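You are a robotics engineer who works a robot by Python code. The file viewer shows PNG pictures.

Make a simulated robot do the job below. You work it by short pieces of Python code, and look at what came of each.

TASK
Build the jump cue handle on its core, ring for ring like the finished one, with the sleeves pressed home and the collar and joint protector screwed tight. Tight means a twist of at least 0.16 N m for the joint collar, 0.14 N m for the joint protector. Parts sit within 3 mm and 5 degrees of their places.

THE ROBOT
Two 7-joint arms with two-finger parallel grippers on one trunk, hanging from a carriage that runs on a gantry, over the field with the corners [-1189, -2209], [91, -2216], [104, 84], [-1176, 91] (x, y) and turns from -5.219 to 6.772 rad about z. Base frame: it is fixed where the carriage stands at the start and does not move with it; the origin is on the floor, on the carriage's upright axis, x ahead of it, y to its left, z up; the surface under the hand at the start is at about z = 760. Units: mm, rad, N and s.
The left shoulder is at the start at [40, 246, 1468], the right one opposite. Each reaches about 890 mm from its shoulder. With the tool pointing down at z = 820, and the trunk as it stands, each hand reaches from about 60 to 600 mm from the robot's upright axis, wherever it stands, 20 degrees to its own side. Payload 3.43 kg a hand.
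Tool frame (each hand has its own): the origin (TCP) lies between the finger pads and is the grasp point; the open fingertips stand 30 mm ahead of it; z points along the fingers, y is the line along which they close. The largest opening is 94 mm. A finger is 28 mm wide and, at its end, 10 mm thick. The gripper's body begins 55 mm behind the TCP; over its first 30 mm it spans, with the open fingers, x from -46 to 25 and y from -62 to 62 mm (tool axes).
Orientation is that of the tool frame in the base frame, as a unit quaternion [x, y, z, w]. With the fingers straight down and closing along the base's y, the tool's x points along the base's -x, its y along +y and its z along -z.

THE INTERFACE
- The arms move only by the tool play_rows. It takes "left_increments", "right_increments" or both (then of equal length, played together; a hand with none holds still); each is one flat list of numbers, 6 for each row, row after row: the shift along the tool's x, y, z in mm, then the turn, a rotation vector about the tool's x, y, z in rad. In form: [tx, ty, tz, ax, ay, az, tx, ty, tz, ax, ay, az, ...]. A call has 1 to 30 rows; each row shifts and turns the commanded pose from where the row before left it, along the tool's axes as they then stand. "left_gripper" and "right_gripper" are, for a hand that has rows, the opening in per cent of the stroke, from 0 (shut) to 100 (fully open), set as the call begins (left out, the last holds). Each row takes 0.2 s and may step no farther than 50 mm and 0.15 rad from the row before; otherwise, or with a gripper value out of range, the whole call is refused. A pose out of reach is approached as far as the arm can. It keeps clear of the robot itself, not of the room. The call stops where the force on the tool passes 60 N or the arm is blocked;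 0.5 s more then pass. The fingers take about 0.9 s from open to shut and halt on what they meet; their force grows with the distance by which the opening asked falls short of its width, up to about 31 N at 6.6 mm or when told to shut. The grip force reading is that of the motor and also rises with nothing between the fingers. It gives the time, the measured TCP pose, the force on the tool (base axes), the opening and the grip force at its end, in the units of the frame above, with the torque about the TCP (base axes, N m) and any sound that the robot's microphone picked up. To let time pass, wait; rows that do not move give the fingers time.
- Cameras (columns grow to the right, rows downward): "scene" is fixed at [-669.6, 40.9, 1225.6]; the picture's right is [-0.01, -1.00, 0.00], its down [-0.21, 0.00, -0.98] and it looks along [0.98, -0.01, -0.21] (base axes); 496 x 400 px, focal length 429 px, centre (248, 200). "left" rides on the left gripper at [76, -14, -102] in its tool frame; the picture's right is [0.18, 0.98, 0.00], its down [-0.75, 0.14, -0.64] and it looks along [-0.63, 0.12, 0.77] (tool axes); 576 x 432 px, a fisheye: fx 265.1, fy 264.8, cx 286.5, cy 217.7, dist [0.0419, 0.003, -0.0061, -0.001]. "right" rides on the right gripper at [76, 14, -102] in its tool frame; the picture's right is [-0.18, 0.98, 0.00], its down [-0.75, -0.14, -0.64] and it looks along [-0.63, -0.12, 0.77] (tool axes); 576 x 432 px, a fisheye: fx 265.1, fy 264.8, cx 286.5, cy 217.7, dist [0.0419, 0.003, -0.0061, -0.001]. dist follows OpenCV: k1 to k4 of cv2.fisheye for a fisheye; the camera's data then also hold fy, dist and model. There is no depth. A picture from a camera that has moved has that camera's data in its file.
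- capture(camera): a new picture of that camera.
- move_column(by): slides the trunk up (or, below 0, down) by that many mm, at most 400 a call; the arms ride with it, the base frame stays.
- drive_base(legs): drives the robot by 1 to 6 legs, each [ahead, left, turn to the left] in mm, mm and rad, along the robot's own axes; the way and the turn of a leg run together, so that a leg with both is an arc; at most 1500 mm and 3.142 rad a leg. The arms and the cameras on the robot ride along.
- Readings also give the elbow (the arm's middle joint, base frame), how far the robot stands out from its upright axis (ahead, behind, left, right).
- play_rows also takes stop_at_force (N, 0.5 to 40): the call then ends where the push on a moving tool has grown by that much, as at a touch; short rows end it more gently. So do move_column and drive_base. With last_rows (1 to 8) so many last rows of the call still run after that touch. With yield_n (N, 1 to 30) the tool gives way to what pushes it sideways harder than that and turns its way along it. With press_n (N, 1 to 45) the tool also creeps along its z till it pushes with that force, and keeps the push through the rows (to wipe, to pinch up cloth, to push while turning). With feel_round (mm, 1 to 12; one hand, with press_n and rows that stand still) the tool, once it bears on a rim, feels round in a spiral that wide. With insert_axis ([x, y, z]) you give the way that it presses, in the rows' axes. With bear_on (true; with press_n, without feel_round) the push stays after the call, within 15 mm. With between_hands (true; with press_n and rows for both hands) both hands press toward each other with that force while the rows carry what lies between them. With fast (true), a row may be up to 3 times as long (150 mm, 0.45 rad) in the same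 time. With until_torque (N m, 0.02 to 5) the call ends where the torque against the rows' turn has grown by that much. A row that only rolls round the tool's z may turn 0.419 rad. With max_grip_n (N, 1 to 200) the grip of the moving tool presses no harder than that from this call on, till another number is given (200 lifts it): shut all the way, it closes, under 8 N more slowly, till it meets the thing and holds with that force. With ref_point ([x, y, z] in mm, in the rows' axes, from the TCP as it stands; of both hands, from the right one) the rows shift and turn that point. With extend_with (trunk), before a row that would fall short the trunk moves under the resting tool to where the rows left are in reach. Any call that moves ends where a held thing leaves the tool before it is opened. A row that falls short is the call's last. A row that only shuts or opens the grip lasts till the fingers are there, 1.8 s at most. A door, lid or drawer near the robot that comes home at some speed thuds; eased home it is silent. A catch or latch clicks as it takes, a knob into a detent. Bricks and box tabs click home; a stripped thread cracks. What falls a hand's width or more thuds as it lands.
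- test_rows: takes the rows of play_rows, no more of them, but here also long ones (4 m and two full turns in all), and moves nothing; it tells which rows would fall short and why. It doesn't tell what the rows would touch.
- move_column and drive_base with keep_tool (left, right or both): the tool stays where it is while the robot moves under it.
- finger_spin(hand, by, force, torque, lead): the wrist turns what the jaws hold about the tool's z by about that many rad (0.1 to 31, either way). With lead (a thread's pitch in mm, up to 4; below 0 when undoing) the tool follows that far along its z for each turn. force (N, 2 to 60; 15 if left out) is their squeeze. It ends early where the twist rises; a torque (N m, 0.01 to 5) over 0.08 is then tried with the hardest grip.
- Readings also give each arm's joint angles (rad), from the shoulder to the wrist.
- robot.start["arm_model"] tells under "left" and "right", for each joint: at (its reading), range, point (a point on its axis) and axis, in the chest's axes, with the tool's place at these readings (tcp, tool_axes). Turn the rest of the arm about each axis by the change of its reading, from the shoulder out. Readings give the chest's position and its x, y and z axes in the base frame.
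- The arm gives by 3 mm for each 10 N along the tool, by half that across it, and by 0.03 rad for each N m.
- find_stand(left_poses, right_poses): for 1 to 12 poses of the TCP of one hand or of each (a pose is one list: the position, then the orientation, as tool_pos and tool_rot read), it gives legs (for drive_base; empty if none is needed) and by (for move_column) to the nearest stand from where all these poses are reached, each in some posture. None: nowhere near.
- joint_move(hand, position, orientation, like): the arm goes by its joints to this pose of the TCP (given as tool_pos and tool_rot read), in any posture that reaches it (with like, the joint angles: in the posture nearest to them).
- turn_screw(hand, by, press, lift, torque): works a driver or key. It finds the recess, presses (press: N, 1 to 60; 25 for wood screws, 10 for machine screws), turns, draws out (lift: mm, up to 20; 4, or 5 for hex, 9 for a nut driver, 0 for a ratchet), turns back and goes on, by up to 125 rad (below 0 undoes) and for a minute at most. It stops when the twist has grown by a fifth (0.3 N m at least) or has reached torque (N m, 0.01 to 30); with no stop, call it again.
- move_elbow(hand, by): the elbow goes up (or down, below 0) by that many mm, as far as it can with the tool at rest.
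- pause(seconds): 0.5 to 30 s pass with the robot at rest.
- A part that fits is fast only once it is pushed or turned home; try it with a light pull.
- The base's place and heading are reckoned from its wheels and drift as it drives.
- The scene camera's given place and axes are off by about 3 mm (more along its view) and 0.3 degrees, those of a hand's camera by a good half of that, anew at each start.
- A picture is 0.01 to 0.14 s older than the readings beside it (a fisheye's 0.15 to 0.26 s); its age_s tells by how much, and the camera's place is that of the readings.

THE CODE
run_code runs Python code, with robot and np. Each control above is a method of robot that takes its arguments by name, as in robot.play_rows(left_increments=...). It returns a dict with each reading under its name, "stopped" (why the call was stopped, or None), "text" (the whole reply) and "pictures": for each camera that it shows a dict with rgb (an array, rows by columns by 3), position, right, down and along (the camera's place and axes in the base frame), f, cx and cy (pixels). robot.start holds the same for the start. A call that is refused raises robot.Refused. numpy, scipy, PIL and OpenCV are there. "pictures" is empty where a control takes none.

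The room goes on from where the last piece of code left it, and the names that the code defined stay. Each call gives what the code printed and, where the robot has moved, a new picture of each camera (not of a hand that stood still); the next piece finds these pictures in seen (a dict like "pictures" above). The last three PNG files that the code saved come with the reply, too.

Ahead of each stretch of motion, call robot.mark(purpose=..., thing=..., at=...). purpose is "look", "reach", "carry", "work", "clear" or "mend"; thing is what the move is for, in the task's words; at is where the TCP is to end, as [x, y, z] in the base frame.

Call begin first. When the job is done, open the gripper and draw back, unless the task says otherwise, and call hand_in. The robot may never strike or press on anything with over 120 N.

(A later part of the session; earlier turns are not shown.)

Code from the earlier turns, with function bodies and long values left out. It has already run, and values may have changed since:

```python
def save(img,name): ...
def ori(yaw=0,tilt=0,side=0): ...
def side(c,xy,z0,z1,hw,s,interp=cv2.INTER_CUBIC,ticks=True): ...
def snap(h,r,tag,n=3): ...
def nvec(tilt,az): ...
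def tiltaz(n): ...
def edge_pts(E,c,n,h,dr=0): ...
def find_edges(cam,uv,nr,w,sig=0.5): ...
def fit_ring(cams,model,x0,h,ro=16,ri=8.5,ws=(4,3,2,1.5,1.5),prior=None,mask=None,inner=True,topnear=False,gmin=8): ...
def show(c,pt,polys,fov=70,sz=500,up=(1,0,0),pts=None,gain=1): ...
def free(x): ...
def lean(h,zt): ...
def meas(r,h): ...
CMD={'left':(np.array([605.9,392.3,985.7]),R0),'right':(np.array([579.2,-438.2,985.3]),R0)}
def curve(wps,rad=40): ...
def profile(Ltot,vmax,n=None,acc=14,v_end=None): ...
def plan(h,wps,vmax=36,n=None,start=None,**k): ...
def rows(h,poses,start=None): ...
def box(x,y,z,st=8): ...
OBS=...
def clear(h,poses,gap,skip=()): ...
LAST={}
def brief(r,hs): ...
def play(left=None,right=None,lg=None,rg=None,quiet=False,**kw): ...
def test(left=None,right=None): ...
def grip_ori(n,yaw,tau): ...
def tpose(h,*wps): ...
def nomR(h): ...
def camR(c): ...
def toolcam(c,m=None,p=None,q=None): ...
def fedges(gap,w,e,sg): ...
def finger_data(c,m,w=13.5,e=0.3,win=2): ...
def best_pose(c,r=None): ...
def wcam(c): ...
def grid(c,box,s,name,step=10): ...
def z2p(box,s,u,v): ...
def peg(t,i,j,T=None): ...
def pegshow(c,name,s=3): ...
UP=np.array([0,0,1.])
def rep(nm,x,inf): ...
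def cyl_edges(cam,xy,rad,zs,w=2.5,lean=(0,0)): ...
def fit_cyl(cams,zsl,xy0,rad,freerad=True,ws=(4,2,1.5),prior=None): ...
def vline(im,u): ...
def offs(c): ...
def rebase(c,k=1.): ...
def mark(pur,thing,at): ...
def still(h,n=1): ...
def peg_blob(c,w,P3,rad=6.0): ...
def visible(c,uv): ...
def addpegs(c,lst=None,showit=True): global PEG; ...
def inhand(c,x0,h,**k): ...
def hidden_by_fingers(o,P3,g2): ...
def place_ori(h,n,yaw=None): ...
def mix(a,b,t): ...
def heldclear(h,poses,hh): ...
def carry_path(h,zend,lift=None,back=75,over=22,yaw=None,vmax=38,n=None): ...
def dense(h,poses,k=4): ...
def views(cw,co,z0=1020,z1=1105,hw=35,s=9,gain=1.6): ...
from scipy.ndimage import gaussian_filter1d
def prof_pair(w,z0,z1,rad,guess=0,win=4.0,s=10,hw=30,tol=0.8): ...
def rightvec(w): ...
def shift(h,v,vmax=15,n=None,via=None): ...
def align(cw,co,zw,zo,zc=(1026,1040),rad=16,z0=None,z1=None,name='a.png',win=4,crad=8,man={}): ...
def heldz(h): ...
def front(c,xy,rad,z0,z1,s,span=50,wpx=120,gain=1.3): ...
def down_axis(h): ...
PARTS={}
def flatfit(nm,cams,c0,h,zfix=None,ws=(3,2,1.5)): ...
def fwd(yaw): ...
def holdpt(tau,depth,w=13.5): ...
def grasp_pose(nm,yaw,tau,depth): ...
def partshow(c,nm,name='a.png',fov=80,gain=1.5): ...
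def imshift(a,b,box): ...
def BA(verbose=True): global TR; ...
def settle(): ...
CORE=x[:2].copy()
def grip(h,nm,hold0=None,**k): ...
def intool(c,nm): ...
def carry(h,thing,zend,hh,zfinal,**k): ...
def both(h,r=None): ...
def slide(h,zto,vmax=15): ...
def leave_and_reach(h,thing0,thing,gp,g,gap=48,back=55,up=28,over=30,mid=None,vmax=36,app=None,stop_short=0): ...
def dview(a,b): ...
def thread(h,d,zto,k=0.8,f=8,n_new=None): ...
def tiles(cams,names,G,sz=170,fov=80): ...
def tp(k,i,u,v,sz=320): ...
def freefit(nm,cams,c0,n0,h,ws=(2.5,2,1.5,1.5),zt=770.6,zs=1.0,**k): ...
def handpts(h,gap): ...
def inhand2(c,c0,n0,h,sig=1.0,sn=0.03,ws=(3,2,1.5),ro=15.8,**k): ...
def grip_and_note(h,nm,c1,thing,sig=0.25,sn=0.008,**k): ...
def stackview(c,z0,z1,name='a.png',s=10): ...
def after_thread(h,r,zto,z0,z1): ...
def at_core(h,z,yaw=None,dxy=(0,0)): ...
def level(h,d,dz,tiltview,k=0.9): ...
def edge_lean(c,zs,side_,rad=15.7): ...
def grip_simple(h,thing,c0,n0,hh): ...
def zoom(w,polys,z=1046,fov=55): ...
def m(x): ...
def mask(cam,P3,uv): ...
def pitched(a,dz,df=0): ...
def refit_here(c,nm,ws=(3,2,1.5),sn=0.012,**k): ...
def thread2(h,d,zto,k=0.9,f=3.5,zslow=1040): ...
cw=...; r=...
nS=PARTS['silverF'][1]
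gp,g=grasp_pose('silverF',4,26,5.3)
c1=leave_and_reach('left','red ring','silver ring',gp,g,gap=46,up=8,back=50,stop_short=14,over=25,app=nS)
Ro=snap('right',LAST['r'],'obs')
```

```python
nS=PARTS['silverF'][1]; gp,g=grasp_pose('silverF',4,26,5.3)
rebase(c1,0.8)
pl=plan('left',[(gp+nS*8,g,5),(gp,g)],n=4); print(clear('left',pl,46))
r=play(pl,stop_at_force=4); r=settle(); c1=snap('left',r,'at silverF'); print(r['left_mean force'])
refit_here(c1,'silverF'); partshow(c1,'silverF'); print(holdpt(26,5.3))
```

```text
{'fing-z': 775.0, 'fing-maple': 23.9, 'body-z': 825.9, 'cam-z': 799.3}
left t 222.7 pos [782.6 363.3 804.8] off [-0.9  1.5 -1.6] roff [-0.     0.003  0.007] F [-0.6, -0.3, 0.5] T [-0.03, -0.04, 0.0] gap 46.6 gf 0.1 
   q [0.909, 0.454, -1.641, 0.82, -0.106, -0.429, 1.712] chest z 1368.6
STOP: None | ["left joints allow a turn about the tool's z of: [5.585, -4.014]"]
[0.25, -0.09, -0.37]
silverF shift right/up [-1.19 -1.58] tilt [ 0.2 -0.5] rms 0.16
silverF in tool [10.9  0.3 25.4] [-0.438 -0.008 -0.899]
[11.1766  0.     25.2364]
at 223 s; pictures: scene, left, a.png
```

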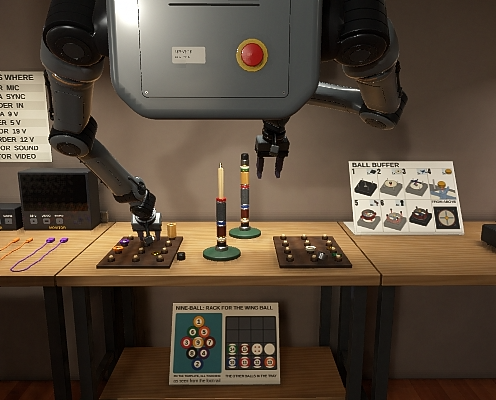

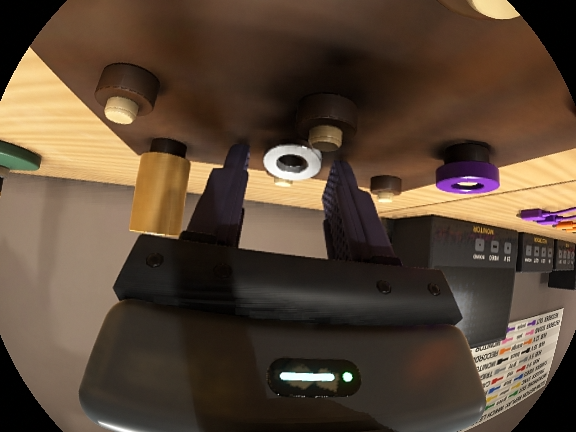

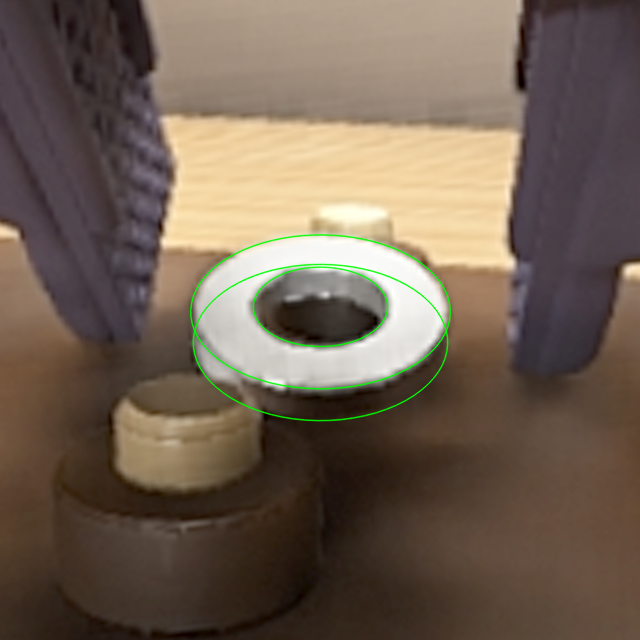

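```python
def edge1(c,z0,z1,u0,win):
    w=wcam(c); im=np.sqrt(side(w,CORE,z0,z1,30,10,ticks=False).astype(float)*255).mean(0); g=np.linalg.norm(gaussian_filter1d(im,3.0,axis=0,order=1),axis=1); u=np.arange(len(g))/10-30
    m=abs(u-u0)<win; return float(u[m][g[m].argmax()])
def rear(co,z0,z1,zc=(1020,1034)):
    s=-1 if co['h']=='right' else 1; a=edge1(co,*zc,8*s-0.6,1.5); b=edge1(co,z0,z1,a+7.7*s,3.2); o=(b-15.7*s)-(a-8*s); print('rear edges core %.1f part %.1f -> offset %.2f'%(a,b,o)); return o
Lat_sF2=c1
cg=grip_simple('left','silver ring',[10.9,0,25.4],[-0.438,-0.004,-0.899],4.8)
cw,co=carry('left','silver ring',1054,4.8,988,over=34,lift=nS*15+[0,0,45])
d=align(cw,co,(1052.5,1055.5),(1050,1053),rad=15.7); rear(co,1050,1053)
```

```text
gap 30.6 31.0 [-0.5, 1.0, -0.5]
16 {'fing-z': 777.7, 'fing-core': 7.2, 'fing-maple': 30.8, 'body-z': 828.4, 'cam-z': 801.8} held-core 14.0
every row is in reach
left t 228.4 pos [ 674.3  105.6 1081.3] off [ 0.4  0.6 -0.3] roff [-0.002  0.005  0.002] F [-0.3, 0.0, 0.1] T [0.03, -0.01, -0.03] gap 30.6 gf 30.6 
   q [1.396, 0.407, -1.454, 1.562, -1.201, -0.368, 2.002] chest z 1366.8
left core -0.90 r7.90 s55 | part -0.70 r16.00 s44
right core -0.90 r7.80 s45 | part 0.70 r16.10 s28
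part minus core [ 1.3  -0.93] per view [0.2 1.6]
rear edges core -8.7 part -15.4 -> offset 1.00
at 228 s; pictures: scene, left, b.png, a.png
```

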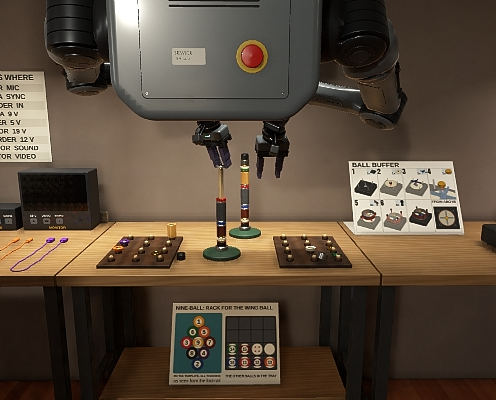

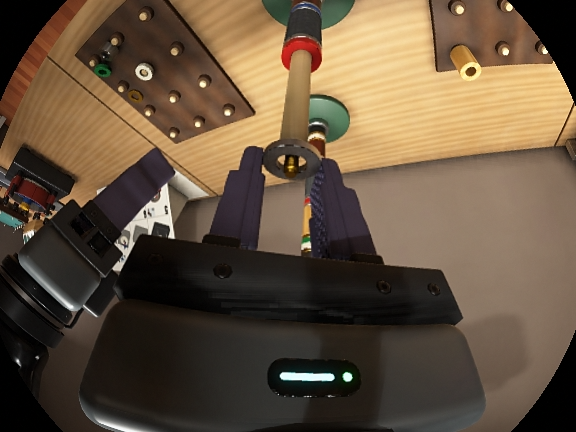

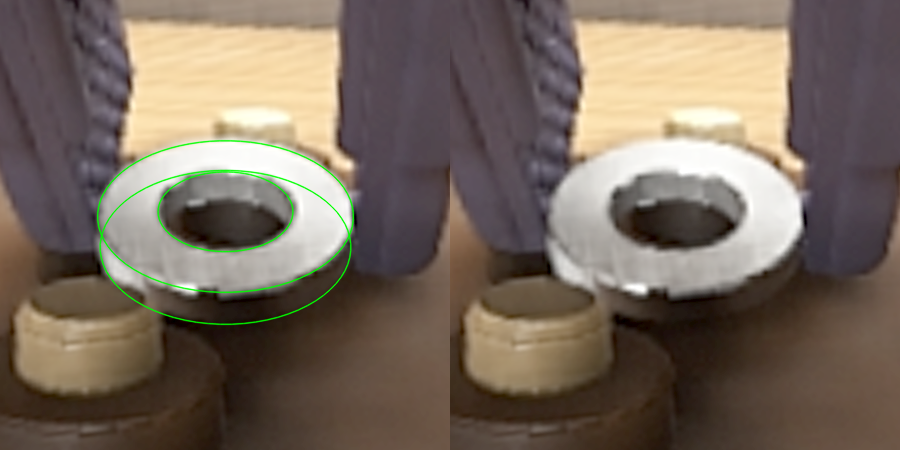

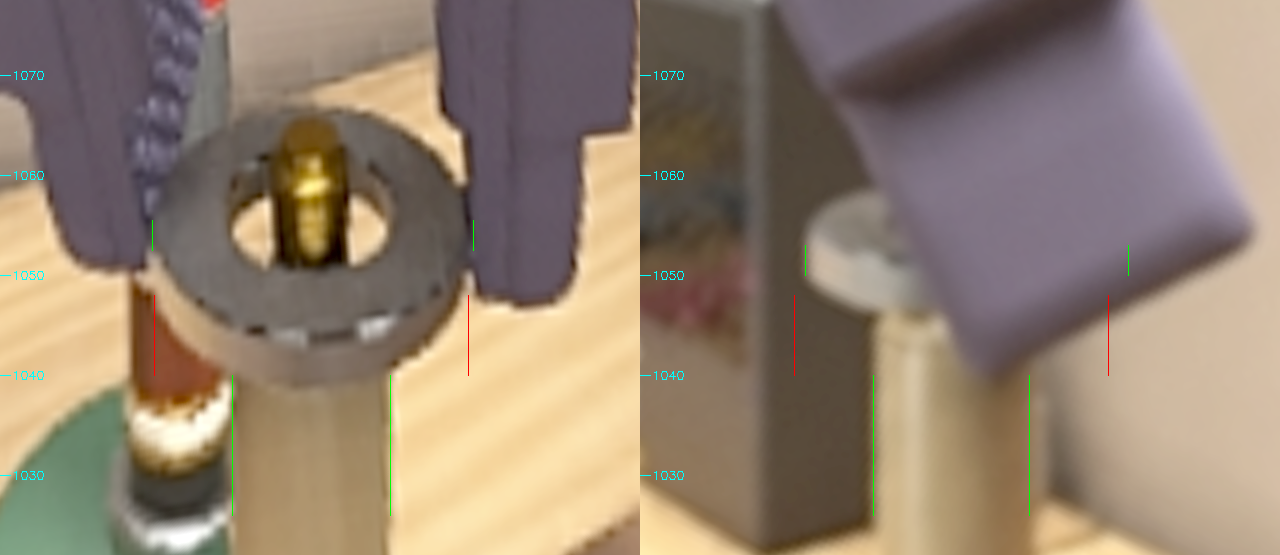

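```python
d=dview(0.0,1.15); z=heldz('left')
r=play(shift('left',[-d[0],-d[1],-3.0],via=[-d[0],-d[1],-0.6],n=3),stop_at_force=3)
cw,co=both('left'); d=align(cw,co,(1049.5,1052.5),(1047,1050),rad=15.7); o=rear(co,1047,1050)
```

```text
left t 229.2 pos [ 673.   105.5 1076.7] off [ 0.1 -0.  -1.9] roff [-0.002  0.005  0.002] F [-0.3, 0.0, 0.2] T [-0.01, 0.02, -0.04] gap 30.6 gf 31.2 
   q [1.389, 0.41, -1.456, 1.564, -1.194, -0.372, 1.998] chest z 1366.8
STOP: None | ["left joints allow a turn about the tool's z of: [5.585, -1.047]"]
left core 0.30 r8.00 s38 | part -0.05 r16.15 s43
right core -0.75 r7.85 s47 | part -0.05 r16.15 s24
part minus core [ 0.84 -0.05] per view [-0.35  0.7 ]
rear edges core -8.6 part -16.4 -> offset -0.10
at 230 s; pictures: scene, left, a.png
```

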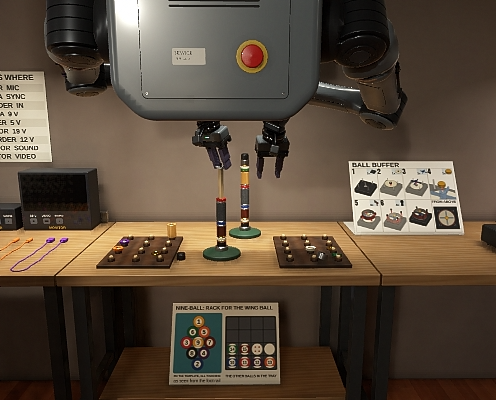

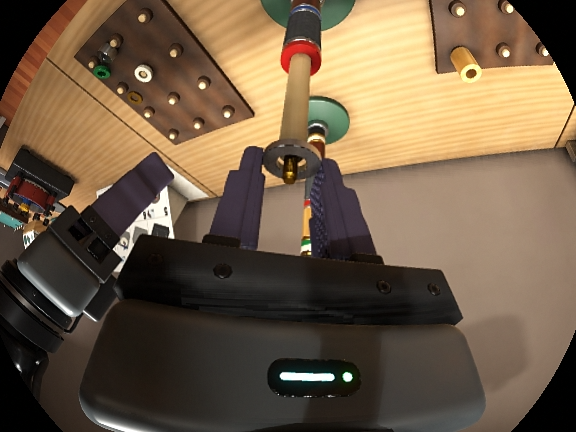

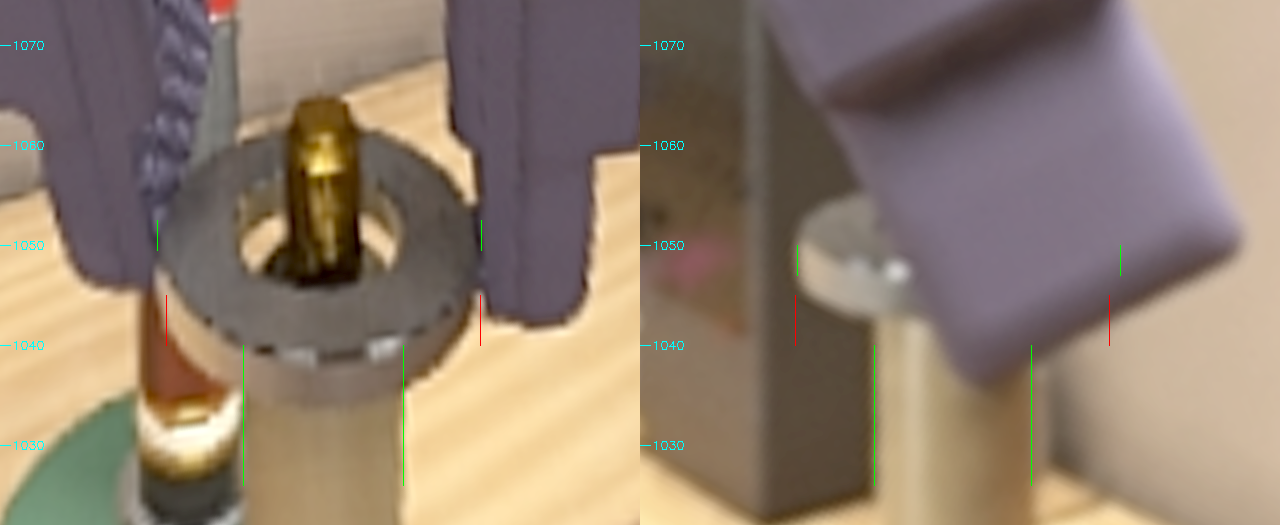

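```python
r=thread2('left',dview(-0.3,0.1),1036,k=1,f=4,zslow=1042)
if r['stopped']:
    cw,co=both('left'); z=heldz('left'); print(LAST['r']['left_mean force'],z); align(cw,co,(z-1.5,z+1.5),(z-3,z),zc=(1016,1030),rad=15.7); rear(co,z-3,z)
else:
    r=slide('left',989); cw=snap('left',r,'down',1); rebase(cw,0.3)
    PARTS['maple']=(np.array([817.2,288.2,803.8]),UP,45.5); OBS.pop('maple'); OBS['stack']=(*CORE,16,760,958)
    gp,g=grasp_pose('maple',-20,45,8); p,q=CMD['left']
    c1=leave_and_reach('left','silver ring','maple sleeve',gp,g,gap=50,up=8,back=50,over=55,app=-g.apply([0,0,1.]))
    refit_here(c1,'maple',sn=0.002); partshow(c1,'maple',fov=90); print(holdpt(45,8))
    Ro=snap('right',LAST['r'],'obs'); stackview(Ro,900,1000,'b.png')
```

```text
left t 231.9 pos [ 673.8  106.  1067.3] off [1.2 0.7 0.7] roff [-0.002  0.005  0.002] F [0.0, -0.4, 0.2] T [-0.01, 0.03, 0.0] gap 30.6 gf 31.0 
   q [1.374, 0.41, -1.461, 1.557, -1.178, -0.382, 1.984] chest z 1366.8
STOP: stopped in row 7 (left hand): the force on the tool changed by as much as was asked; the commanded pose now lies on the row's line, as far along as the tool got | ["left joints allow a turn about the tool's z of: [5.585, -1.222]", "stopped in row 7 (left hand): the force on the tool changed by as much as was asked; the commanded pose now lies on the row's line, as far along as the tool got"]
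[-1.54, -0.17, 0.11] 1039.6897809649388
left core -0.70 r8.30 s36 | part -0.20 r16.10 s47
right core -0.80 r8.10 s42 | part 0.15 r16.15 s22
part minus core [ 0.54 -0.86] per view [0.5  0.95]
rear edges core -8.8 part -16.3 -> offset 0.20
at 232 s; pictures: scene, left, a.png
```

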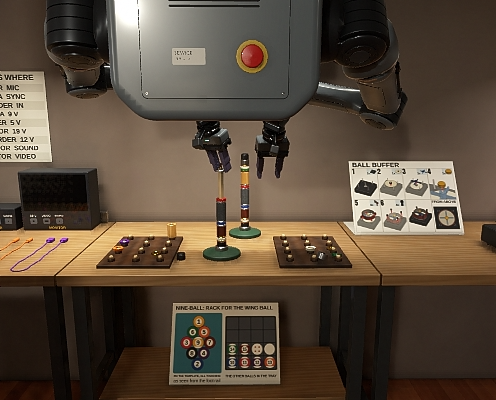

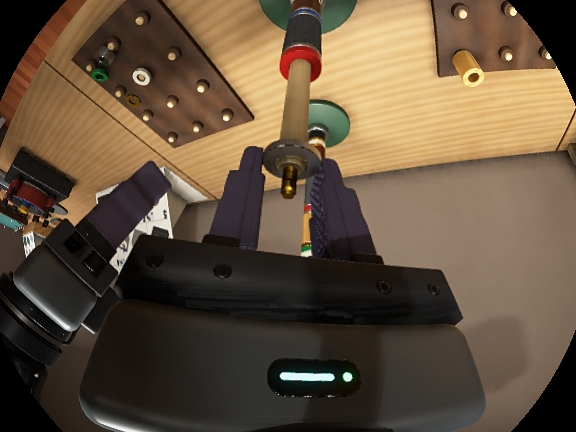

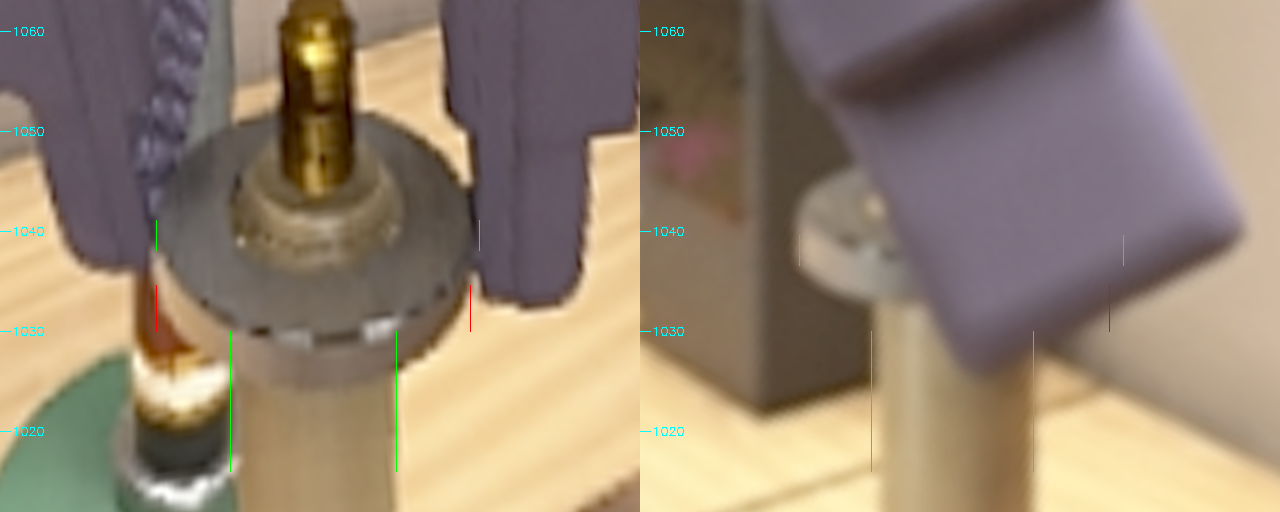

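```python
pl=shift('left',[-0.4,0.1,989-heldz('left')],vmax=15); play(pl)
PARTS['maple']=(np.array([817.2,288.2,803.8]),UP,45.5); OBS.pop('maple'); OBS['stack']=(*CORE,16,760,958)
gp,g=grasp_pose('maple',-20,45,8); p,q=CMD['left']
c1=leave_and_reach('left','silver ring','maple sleeve',gp,g,gap=50,up=8,back=50,over=55,app=-g.apply([0,0,1.]))
refit_here(c1,'maple',sn=0.002); partshow(c1,'maple',fov=90); print(holdpt(45,8))
Ro=snap('right',LAST['r'],'obs'); stackview(Ro,900,1000,'b.png');
```

```text
left t 233.6 pos [ 673.5  107.2 1016.6] off [ 0.1  1.1 -0. ] roff [-0.002 -0.001 -0.   ] F [0.3, -1.4, 0.6] T [-0.04, -0.01, -0.01] gap 30.6 gf 30.8 
   q [1.292, 0.407, -1.497, 1.51, -1.07, -0.426, 1.901] chest z 1366.8
STOP: None | ["left joints allow a turn about the tool's z of: [5.411, -1.571]"]
14 {'fing-z': 795.8, 'fing-core': 14.2, 'fing-stack': 16.3, 'body-core': 11.4, 'cam-z': 820.9}
every row is in reach
left t 238.2 pos [806.3 292.5 827.7] off [0.1 0.3 1.1] roff [ 0.002  0.001 -0.001] F [-1.1, 0.4, -0.2] T [0.02, 0.04, 0.05] gap 49.7 gf 0.1 
   q [0.963, 0.394, -1.606, 0.733, -0.183, -0.084, 1.414] chest z 1367.0
maple shift right/up [-1.03  0.95] tilt [ 0. -0.] rms 0.20
maple in tool [ 8.4  0.5 25. ] [-0.705  0.001 -0.709]
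[ 7.8431  0.     24.3431]
at 238 s; pictures: scene, left, a.png, b.png
```

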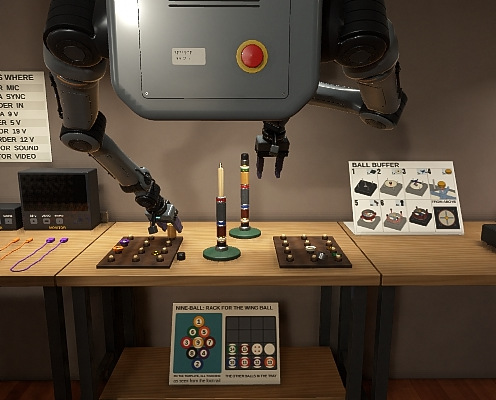

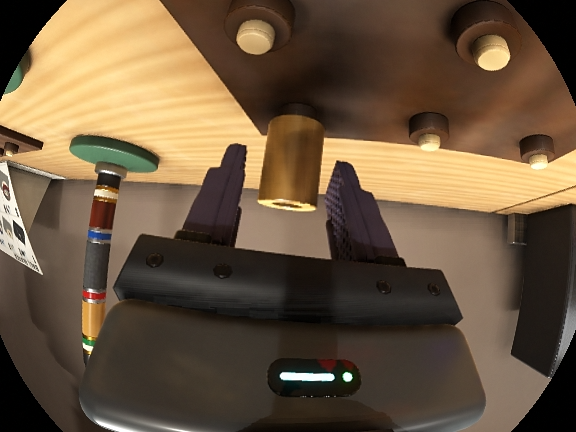

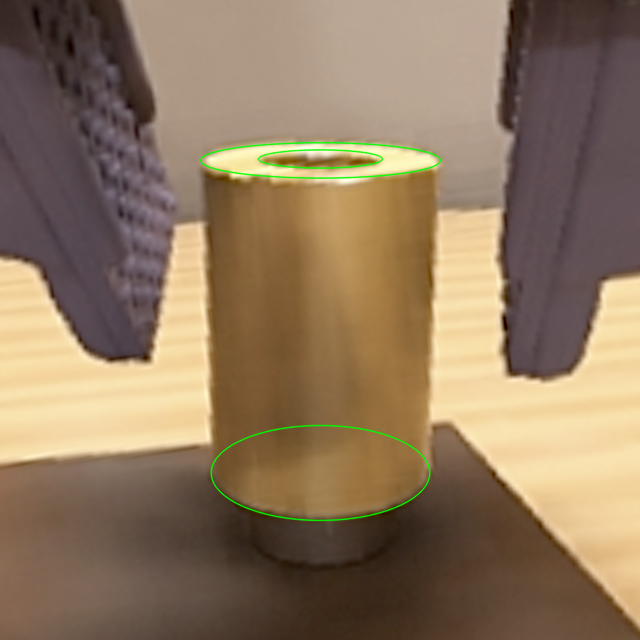

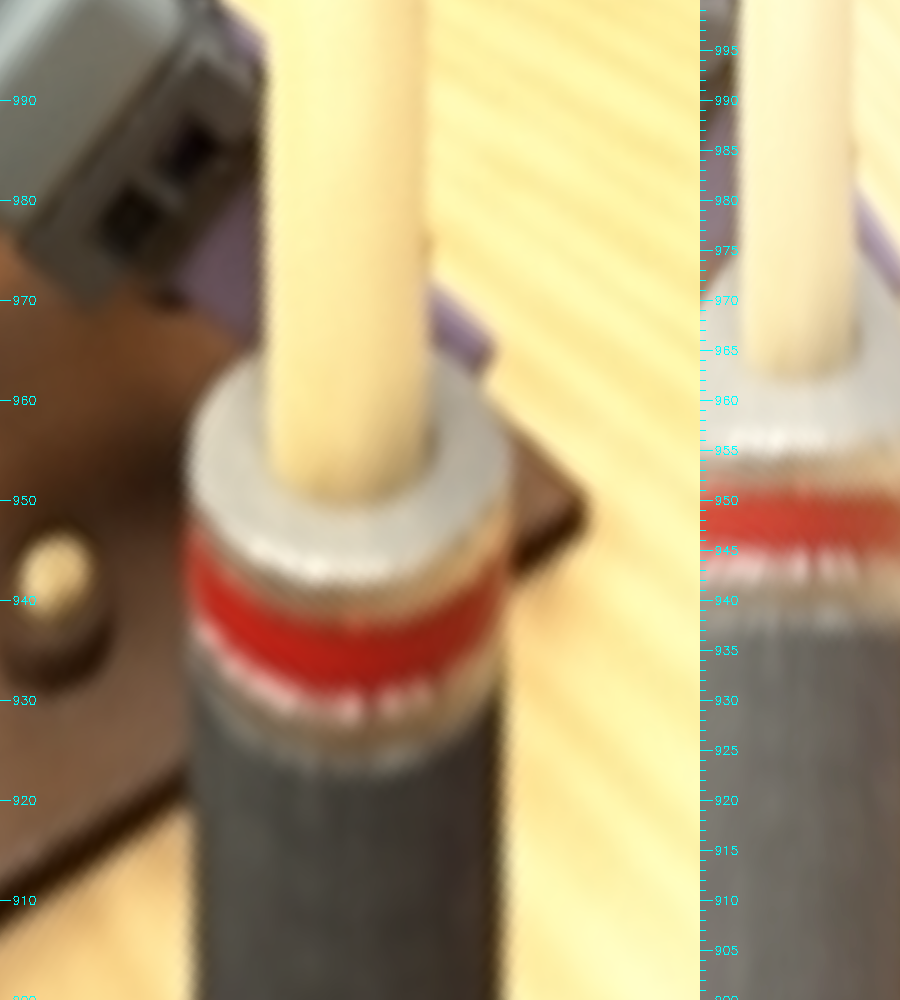

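```python
Lat_maple=c1
cg=grip_simple('left','maple sleeve',[8.4,0,25.0],[-0.705,0.001,-0.709],45.5)
cw,co=carry('left','maple sleeve',1052+22.8,45.5,979,over=30,lift=[0,0,35])
d=align(cw,co,(1055,1061),(1053,1059),z1=1105,rad=15.7); rear(co,1053,1058)
print(edge_lean(co,[1056,1062,1090,1093],1),edge_lean(cw,[1056,1062,1070],1),edge_lean(cw,[1056,1062,1070],-1))
```

```text
gap 30.8 31.2 [-0.5, -0.4, 0.3]
15 {'fing-z': 798.3, 'fing-core': 8.2, 'cam-z': 823.4} held-core 12.7
every row is in reach
left t 243.1 pos [ 665.8  112.8 1098.6] off [0.5 2.  0.1] roff [ 0.003 -0.003  0.004] F [-0.3, 0.1, -1.1] T [0.01, 0.01, 0.0] gap 30.8 gf 31.7 
   q [1.321, 0.623, -1.489, 1.862, -0.806, -0.588, 1.878] chest z 1366.1
left core -0.60 r7.90 s71 | part -1.00 r15.60 s73
right core -0.15 r8.35 s53 | part 0.15 r15.85 s73
part minus core [0.51 0.18] per view [-0.4  0.3]
rear edges core -8.7 part -15.7 -> offset 0.70
[16.  16.  14.5 12.2] [14.5 14.6 18.5] [-16.5 -16.7 -16.2]
at 243 s; pictures: scene, left, b.png, a.png
```

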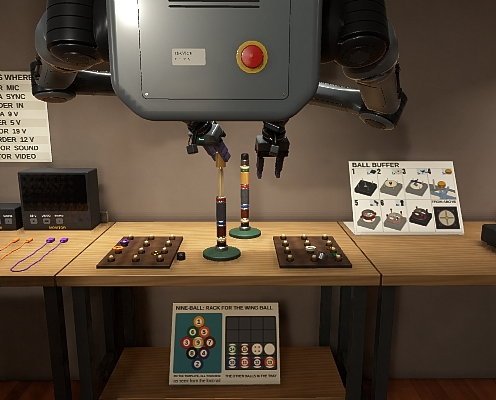

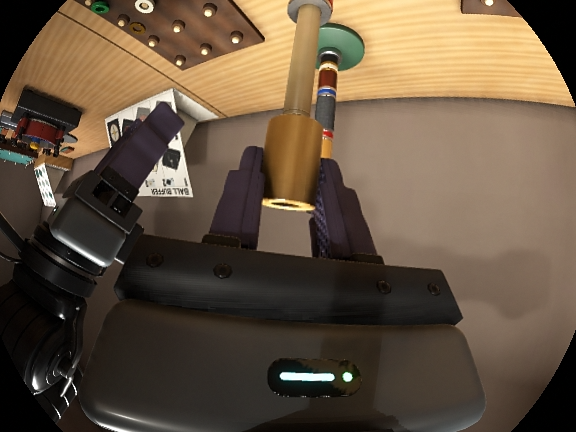

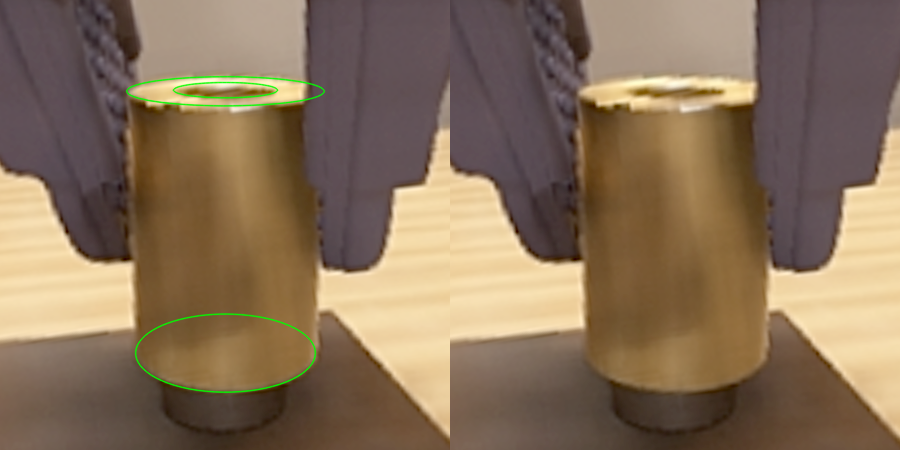

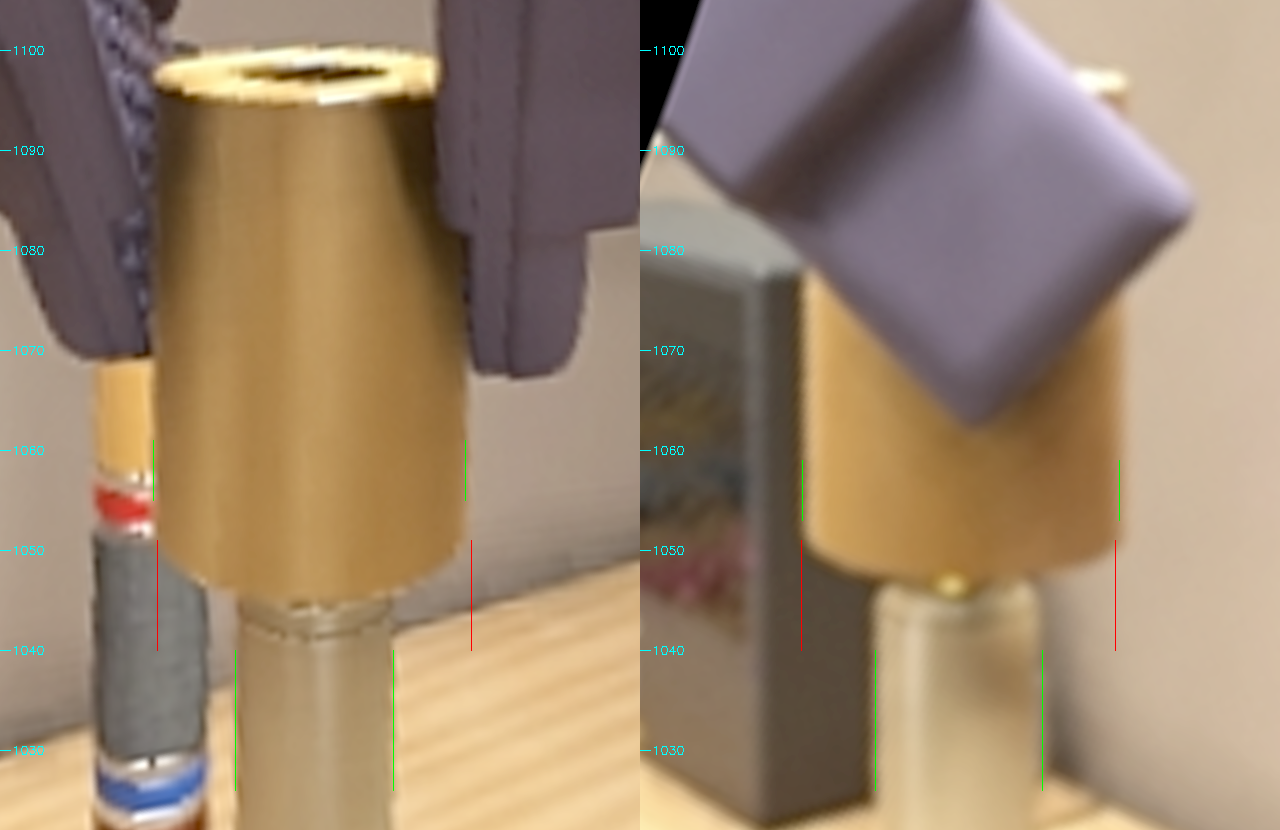

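```python
r=thread('left',dview(-0.4,0.7),1047-30+22.8,k=0.9,f=8)
assert not r['stopped']
r=slide('left',979.3+16,vmax=12)
mark('work','maple sleeve',at_core('left',979.3)[0])
r=play(shift('left',[0,0,974.5-heldz('left')],n=6,vmax=4),stop_at_force=14)
cw,co=both('left'); print(LAST['r']['left_mean force'],heldz('left'))
stackview(cw,925,1025);
```

```text
left t 245.3 pos [ 663.7  111.9 1065.3] off [-0.8  1.1  1.8] roff [ 0.003 -0.003  0.004] F [-0.1, 0.2, 0.2] T [-0.01, -0.03, 0.01] gap 30.8 gf 30.7 
   q [1.258, 0.621, -1.52, 1.831, -0.707, -0.611, 1.792] chest z 1366.1
STOP: None | ["left joints allow a turn about the tool's z of: [5.411, -2.443]"]
left t 246.8 pos [ 664.2  112.2 1019.6] off [-0.3  1.4  0.6] roff [ 0.003 -0.003  0.004] F [0.7, 0.5, 0.1] T [0.02, 0.01, 0.01] gap 30.8 gf 31.2 
   q [1.197, 0.611, -1.585, 1.773, -0.562, -0.614, 1.686] chest z 1365.7
STOP: None | ["left joints allow a turn about the tool's z of: [5.236, -2.793]"]
left t 248.2 pos [ 664.   110.7 1002.7] off [-0.5 -0.1  4.5] roff [-0.001 -0.003  0.007] F [-3.1, 4.4, 9.8] T [0.09, 0.21, 0.01] gap 30.8 gf 30.5 
   q [1.169, 0.604, -1.597, 1.747, -0.513, -0.613, 1.648] chest z 1366.0
STOP: None | ["left joints allow a turn about the tool's z of: [5.236, -2.967]", 'heard: snap']
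[-3.29, 3.44, 9.97] 974.5
at 249 s; pictures: scene, left, a.png
```

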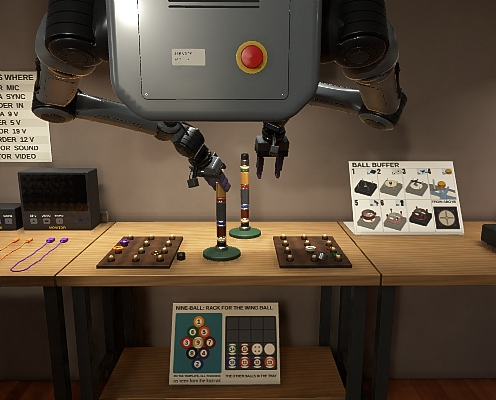

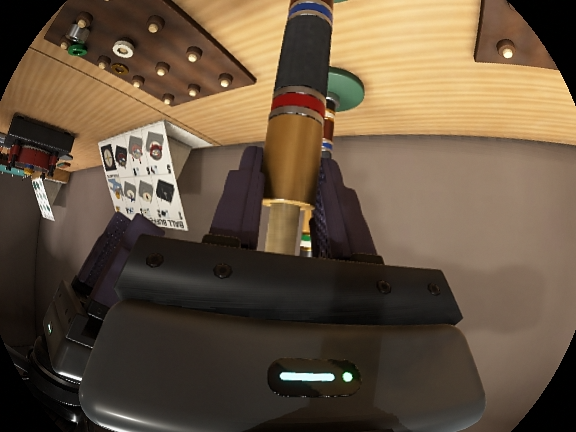

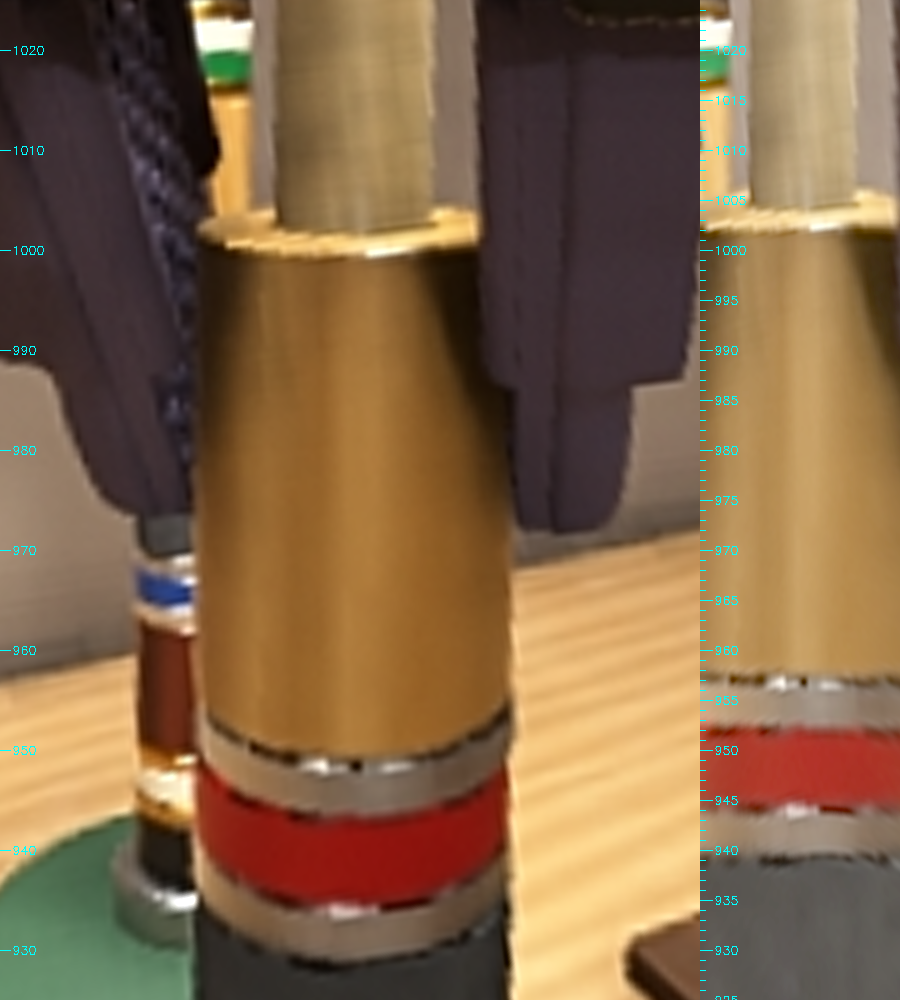

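```python
def edgehold(tau,along,h_above,w=13.5):
    """ring centre in the tool frame: 'along' mm ahead of the low corner, h_above over it"""
    t=np.radians(tau); return np.array([w,0,30])+h_above*np.array([-np.sin(t),0,-np.cos(t)])+along*np.array([-np.cos(t),0,np.sin(t)])
PARTS['brassC']=(np.array([658.0,314.8,773.3]),UP,4.8); OBS['stack']=(*CORE,16,760,1003)
tau=20; g=ori(-70,tau); hp=edgehold(tau,3.5,2.2); gp=PARTS['brassC'][0]-g.apply(hp); p,q=CMD['left']
qc=ori(-35,tau); pc=lambda z:np.r_[CORE,z]-qc.apply(hp)
print(hp,clear('left',[(gp,g)],46),clear('left',[(pc(1008),qc)],31))
t=tpose('left',(p-fwd(-35)*55,q),(gp+[0,0,60],g),(gp,g),(gp+[0,0,50],g),(pc(1090)+[0,70,0],qc),(pc(1090),qc),(pc(1008),qc)); print(t); assert t.startswith('every')
def leave_and_reach(h,thing0,thing,gp,g,gap=48,back=55,up=28,over=30,mid=None,vmax=36,app=None,stop_short=0,unload=0):
    p,q=CMD[h]; p=p+[0,0,unload]; zt=q.apply([0,0,1.]); f=np.r_[zt[:2],0]/np.linalg.norm(zt[:2]); app=UP if app is None else np.array(app)
    w=[(p-f*back+[0,0,up],q,30)]+(mid or [])+[(gp+app*(over+stop_short),g,25),(gp+app*stop_short,g)]
    pl=plan(h,w,vmax=vmax,start=(p,q)); print(len(pl),clear(h,dense(h,pl),gap)); t=test(**{h:pl}); print(t); assert t.startswith('every')
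    mark('clear',thing0,p-f*back+[0,0,up]); play(**{h:[(p,q)],h[0]+'g':gap},quiet=True)
    mark('reach',thing,gp); play(**{h:pl},quiet=True); r=settle(); brief(r,[h]); return snap(h,r,'at '+thing)
c1=leave_and_reach('left','maple sleeve','brass ring',gp,g,gap=46,up=5,back=60,stop_short=18,over=30,unload=4)
Lat_bC=c1
refit_here(c1,'brassC',sn=0.001); partshow(c1,'brassC');
```

```text
[ 9.4586  0.     29.1297] {'fing-z': 771.1, 'fing-prot': 35.3} {'fing-core': 7.5, 'fing-stack': 2.8, 'body-core': 29.0}
every row is in reach
12 {'fing-z': 789.1, 'fing-core': 14.7, 'fing-prot': 37.4, 'fing-stack': 6.7, 'body-core': 14.5}
every row is in reach
left t 253.0 pos [657.7 315.3 823.4] off [ 0.1 -0.5  1.5] roff [-0.003 -0.006  0.003] F [0.6, 0.3, 0.0] T [-0.01, -0.02, 0.02] gap 45.8 gf 0.0 
   q [1.166, 0.595, -1.871, 1.094, -0.677, 0.15, 0.894] chest z 1366.4
brassC shift right/up [-0.05  0.11] tilt [ 0. -0.] rms 0.17
brassC in tool [16.6  0.2 47.4] [-0.346  0.005 -0.938]
at 253 s; pictures: scene, left, a.png
```

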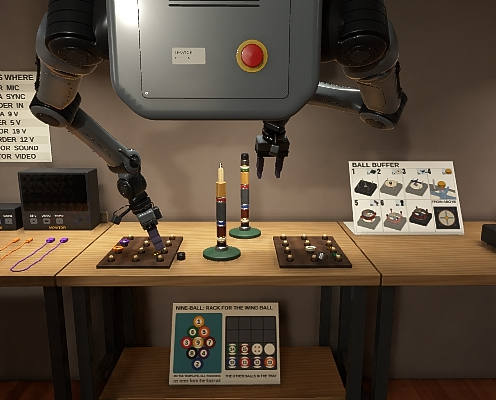

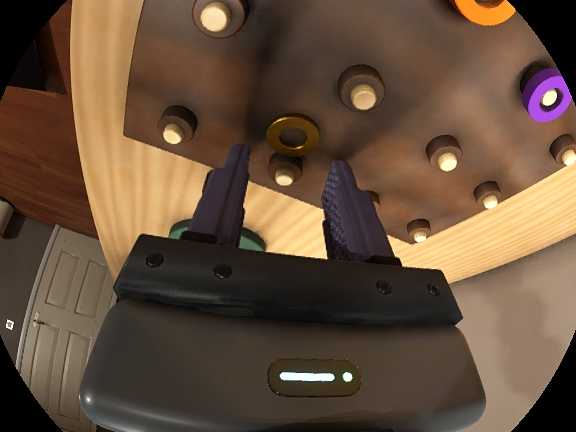

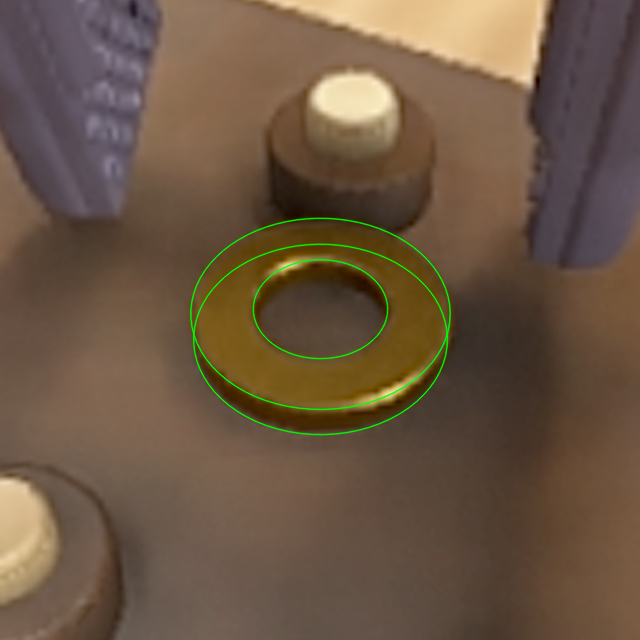

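```python
rebase(c1,0.6)
gp=PARTS['brassC'][0]-g.apply(hp); p,q=CMD['left']
pl=[(gp+[0,0,z],g) for z in (14,9,5,2.5,1,0,-1,-2)]
r=play(pl,stop_at_force=3); r=settle(); c1=snap('left',r,'at brassC'); print(r['left_mean force'],gp)
refit_here(c1,'brassC',sn=0.001); partshow(c1,'brassC'); print(hp)
```

```text
left t 255.0 pos [660.1 314.7 805. ] off [ 2.4 -1.1  3. ] roff [-0.001  0.003 -0.006] F [0.0, 0.0, 1.0] T [0.02, -0.02, -0.01] gap 45.8 gf 0.1 
   q [1.136, 0.55, -1.878, 1.007, -0.663, 0.185, 0.866] chest z 1366.3
STOP: stopped in row 8 (left hand): the force on the tool changed by as much as was asked; the commanded pose now lies on the row's line, as far along as the tool got | ["left joints allow a turn about the tool's z of: [4.363, -6.283]", "stopped in row 8 (left hand): the force on the tool changed by as much as was asked; the commanded pose now lies on the row's line, as far along as the tool got"]
[-0.38, 0.17, 0.97] [657.71   315.7624 803.9792]
brassC shift right/up [-0.67  0.38] tilt [ 0. -0.] rms 0.15
brassC in tool [10.4 -0.9 30.8] [-0.341 -0.003 -0.94 ]
[ 9.4586  0.     29.1297]
at 256 s; pictures: scene, left, a.png
```

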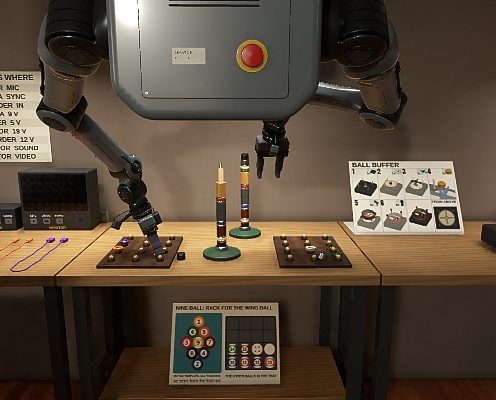

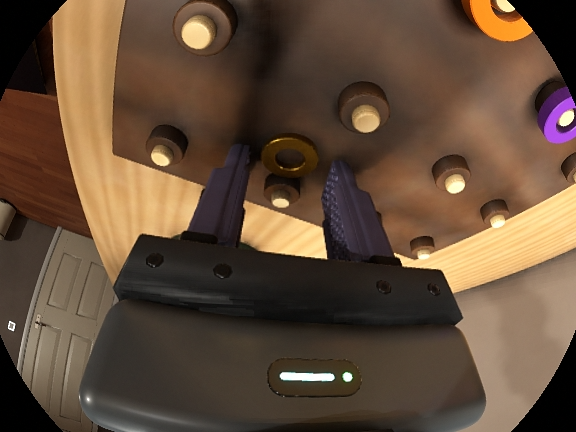

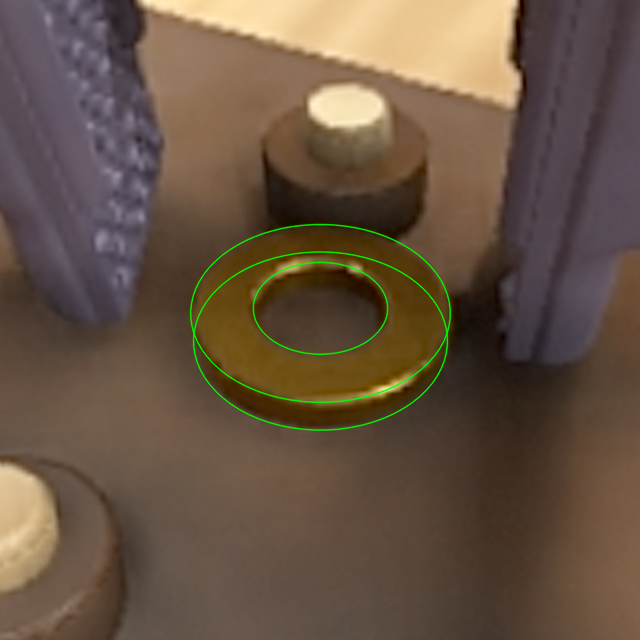

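```python
cg=grip_simple('left','brass ring',[11.2,0,29.0],[-0.341,0.0,-0.94],4.8)
```

```text
gap 31.0 30.7 [-0.2, 0.4, 0.0]
at 257 s; pictures: scene, left, b.png
```

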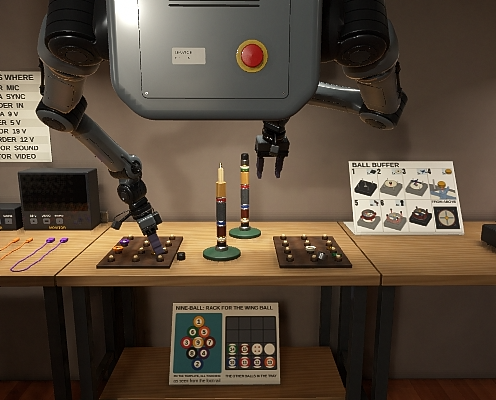

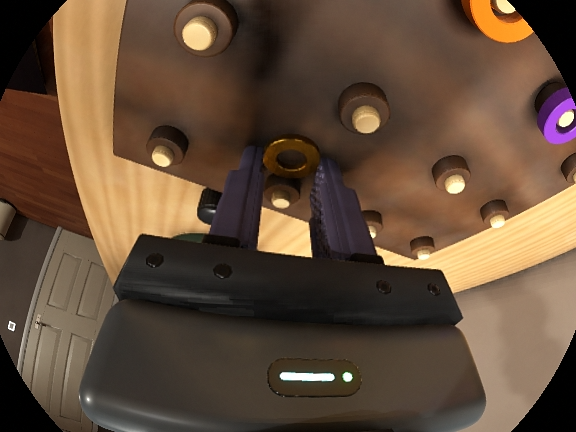

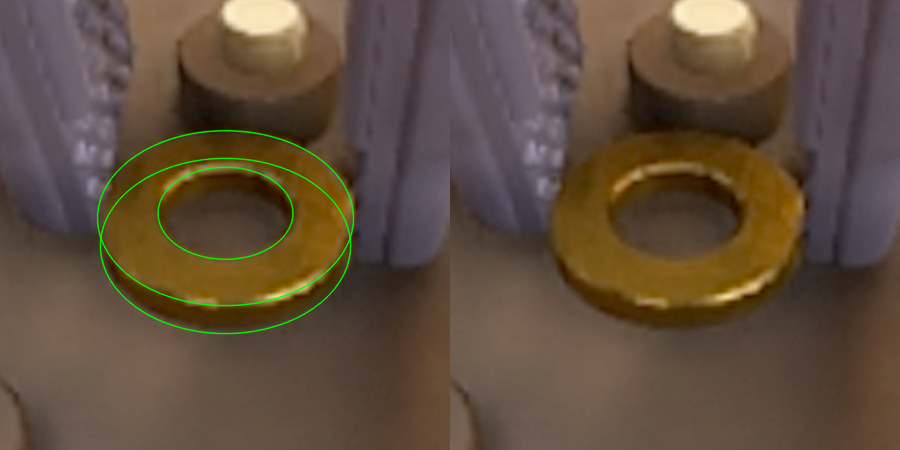

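```python
cw,co=carry('left','brass ring',1055,4.8,1006,over=33,lift=[0,0,45])
d=align(cw,co,(1053.5,1056.5),(1051,1054),rad=15.7); rear(co,1051,1054)
```

```text
15 {'fing-z': 774.7, 'fing-core': 7.3, 'fing-prot': 37.4} held-core 14.7
every row is in reach
left t 260.7 pos [ 676.4  103.8 1084.2] off [ 1.   0.1 -1.9] roff [0.006 0.001 0.002] F [0.6, 0.6, 0.0] T [-0.03, 0.04, 0.01] gap 31.0 gf 31.1 
   q [1.503, 0.333, -1.573, 1.47, -1.237, -0.234, 2.053] chest z 1372.5
left core 0.70 r7.80 s66 | part -0.95 r15.65 s42
right core -0.20 r7.80 s47 | part 1.05 r16.15 s28
part minus core [2.15 0.77] per view [-1.65  1.25]
rear edges core -8.0 part -15.3 -> offset 0.40
at 261 s; pictures: scene, left, a.png
```

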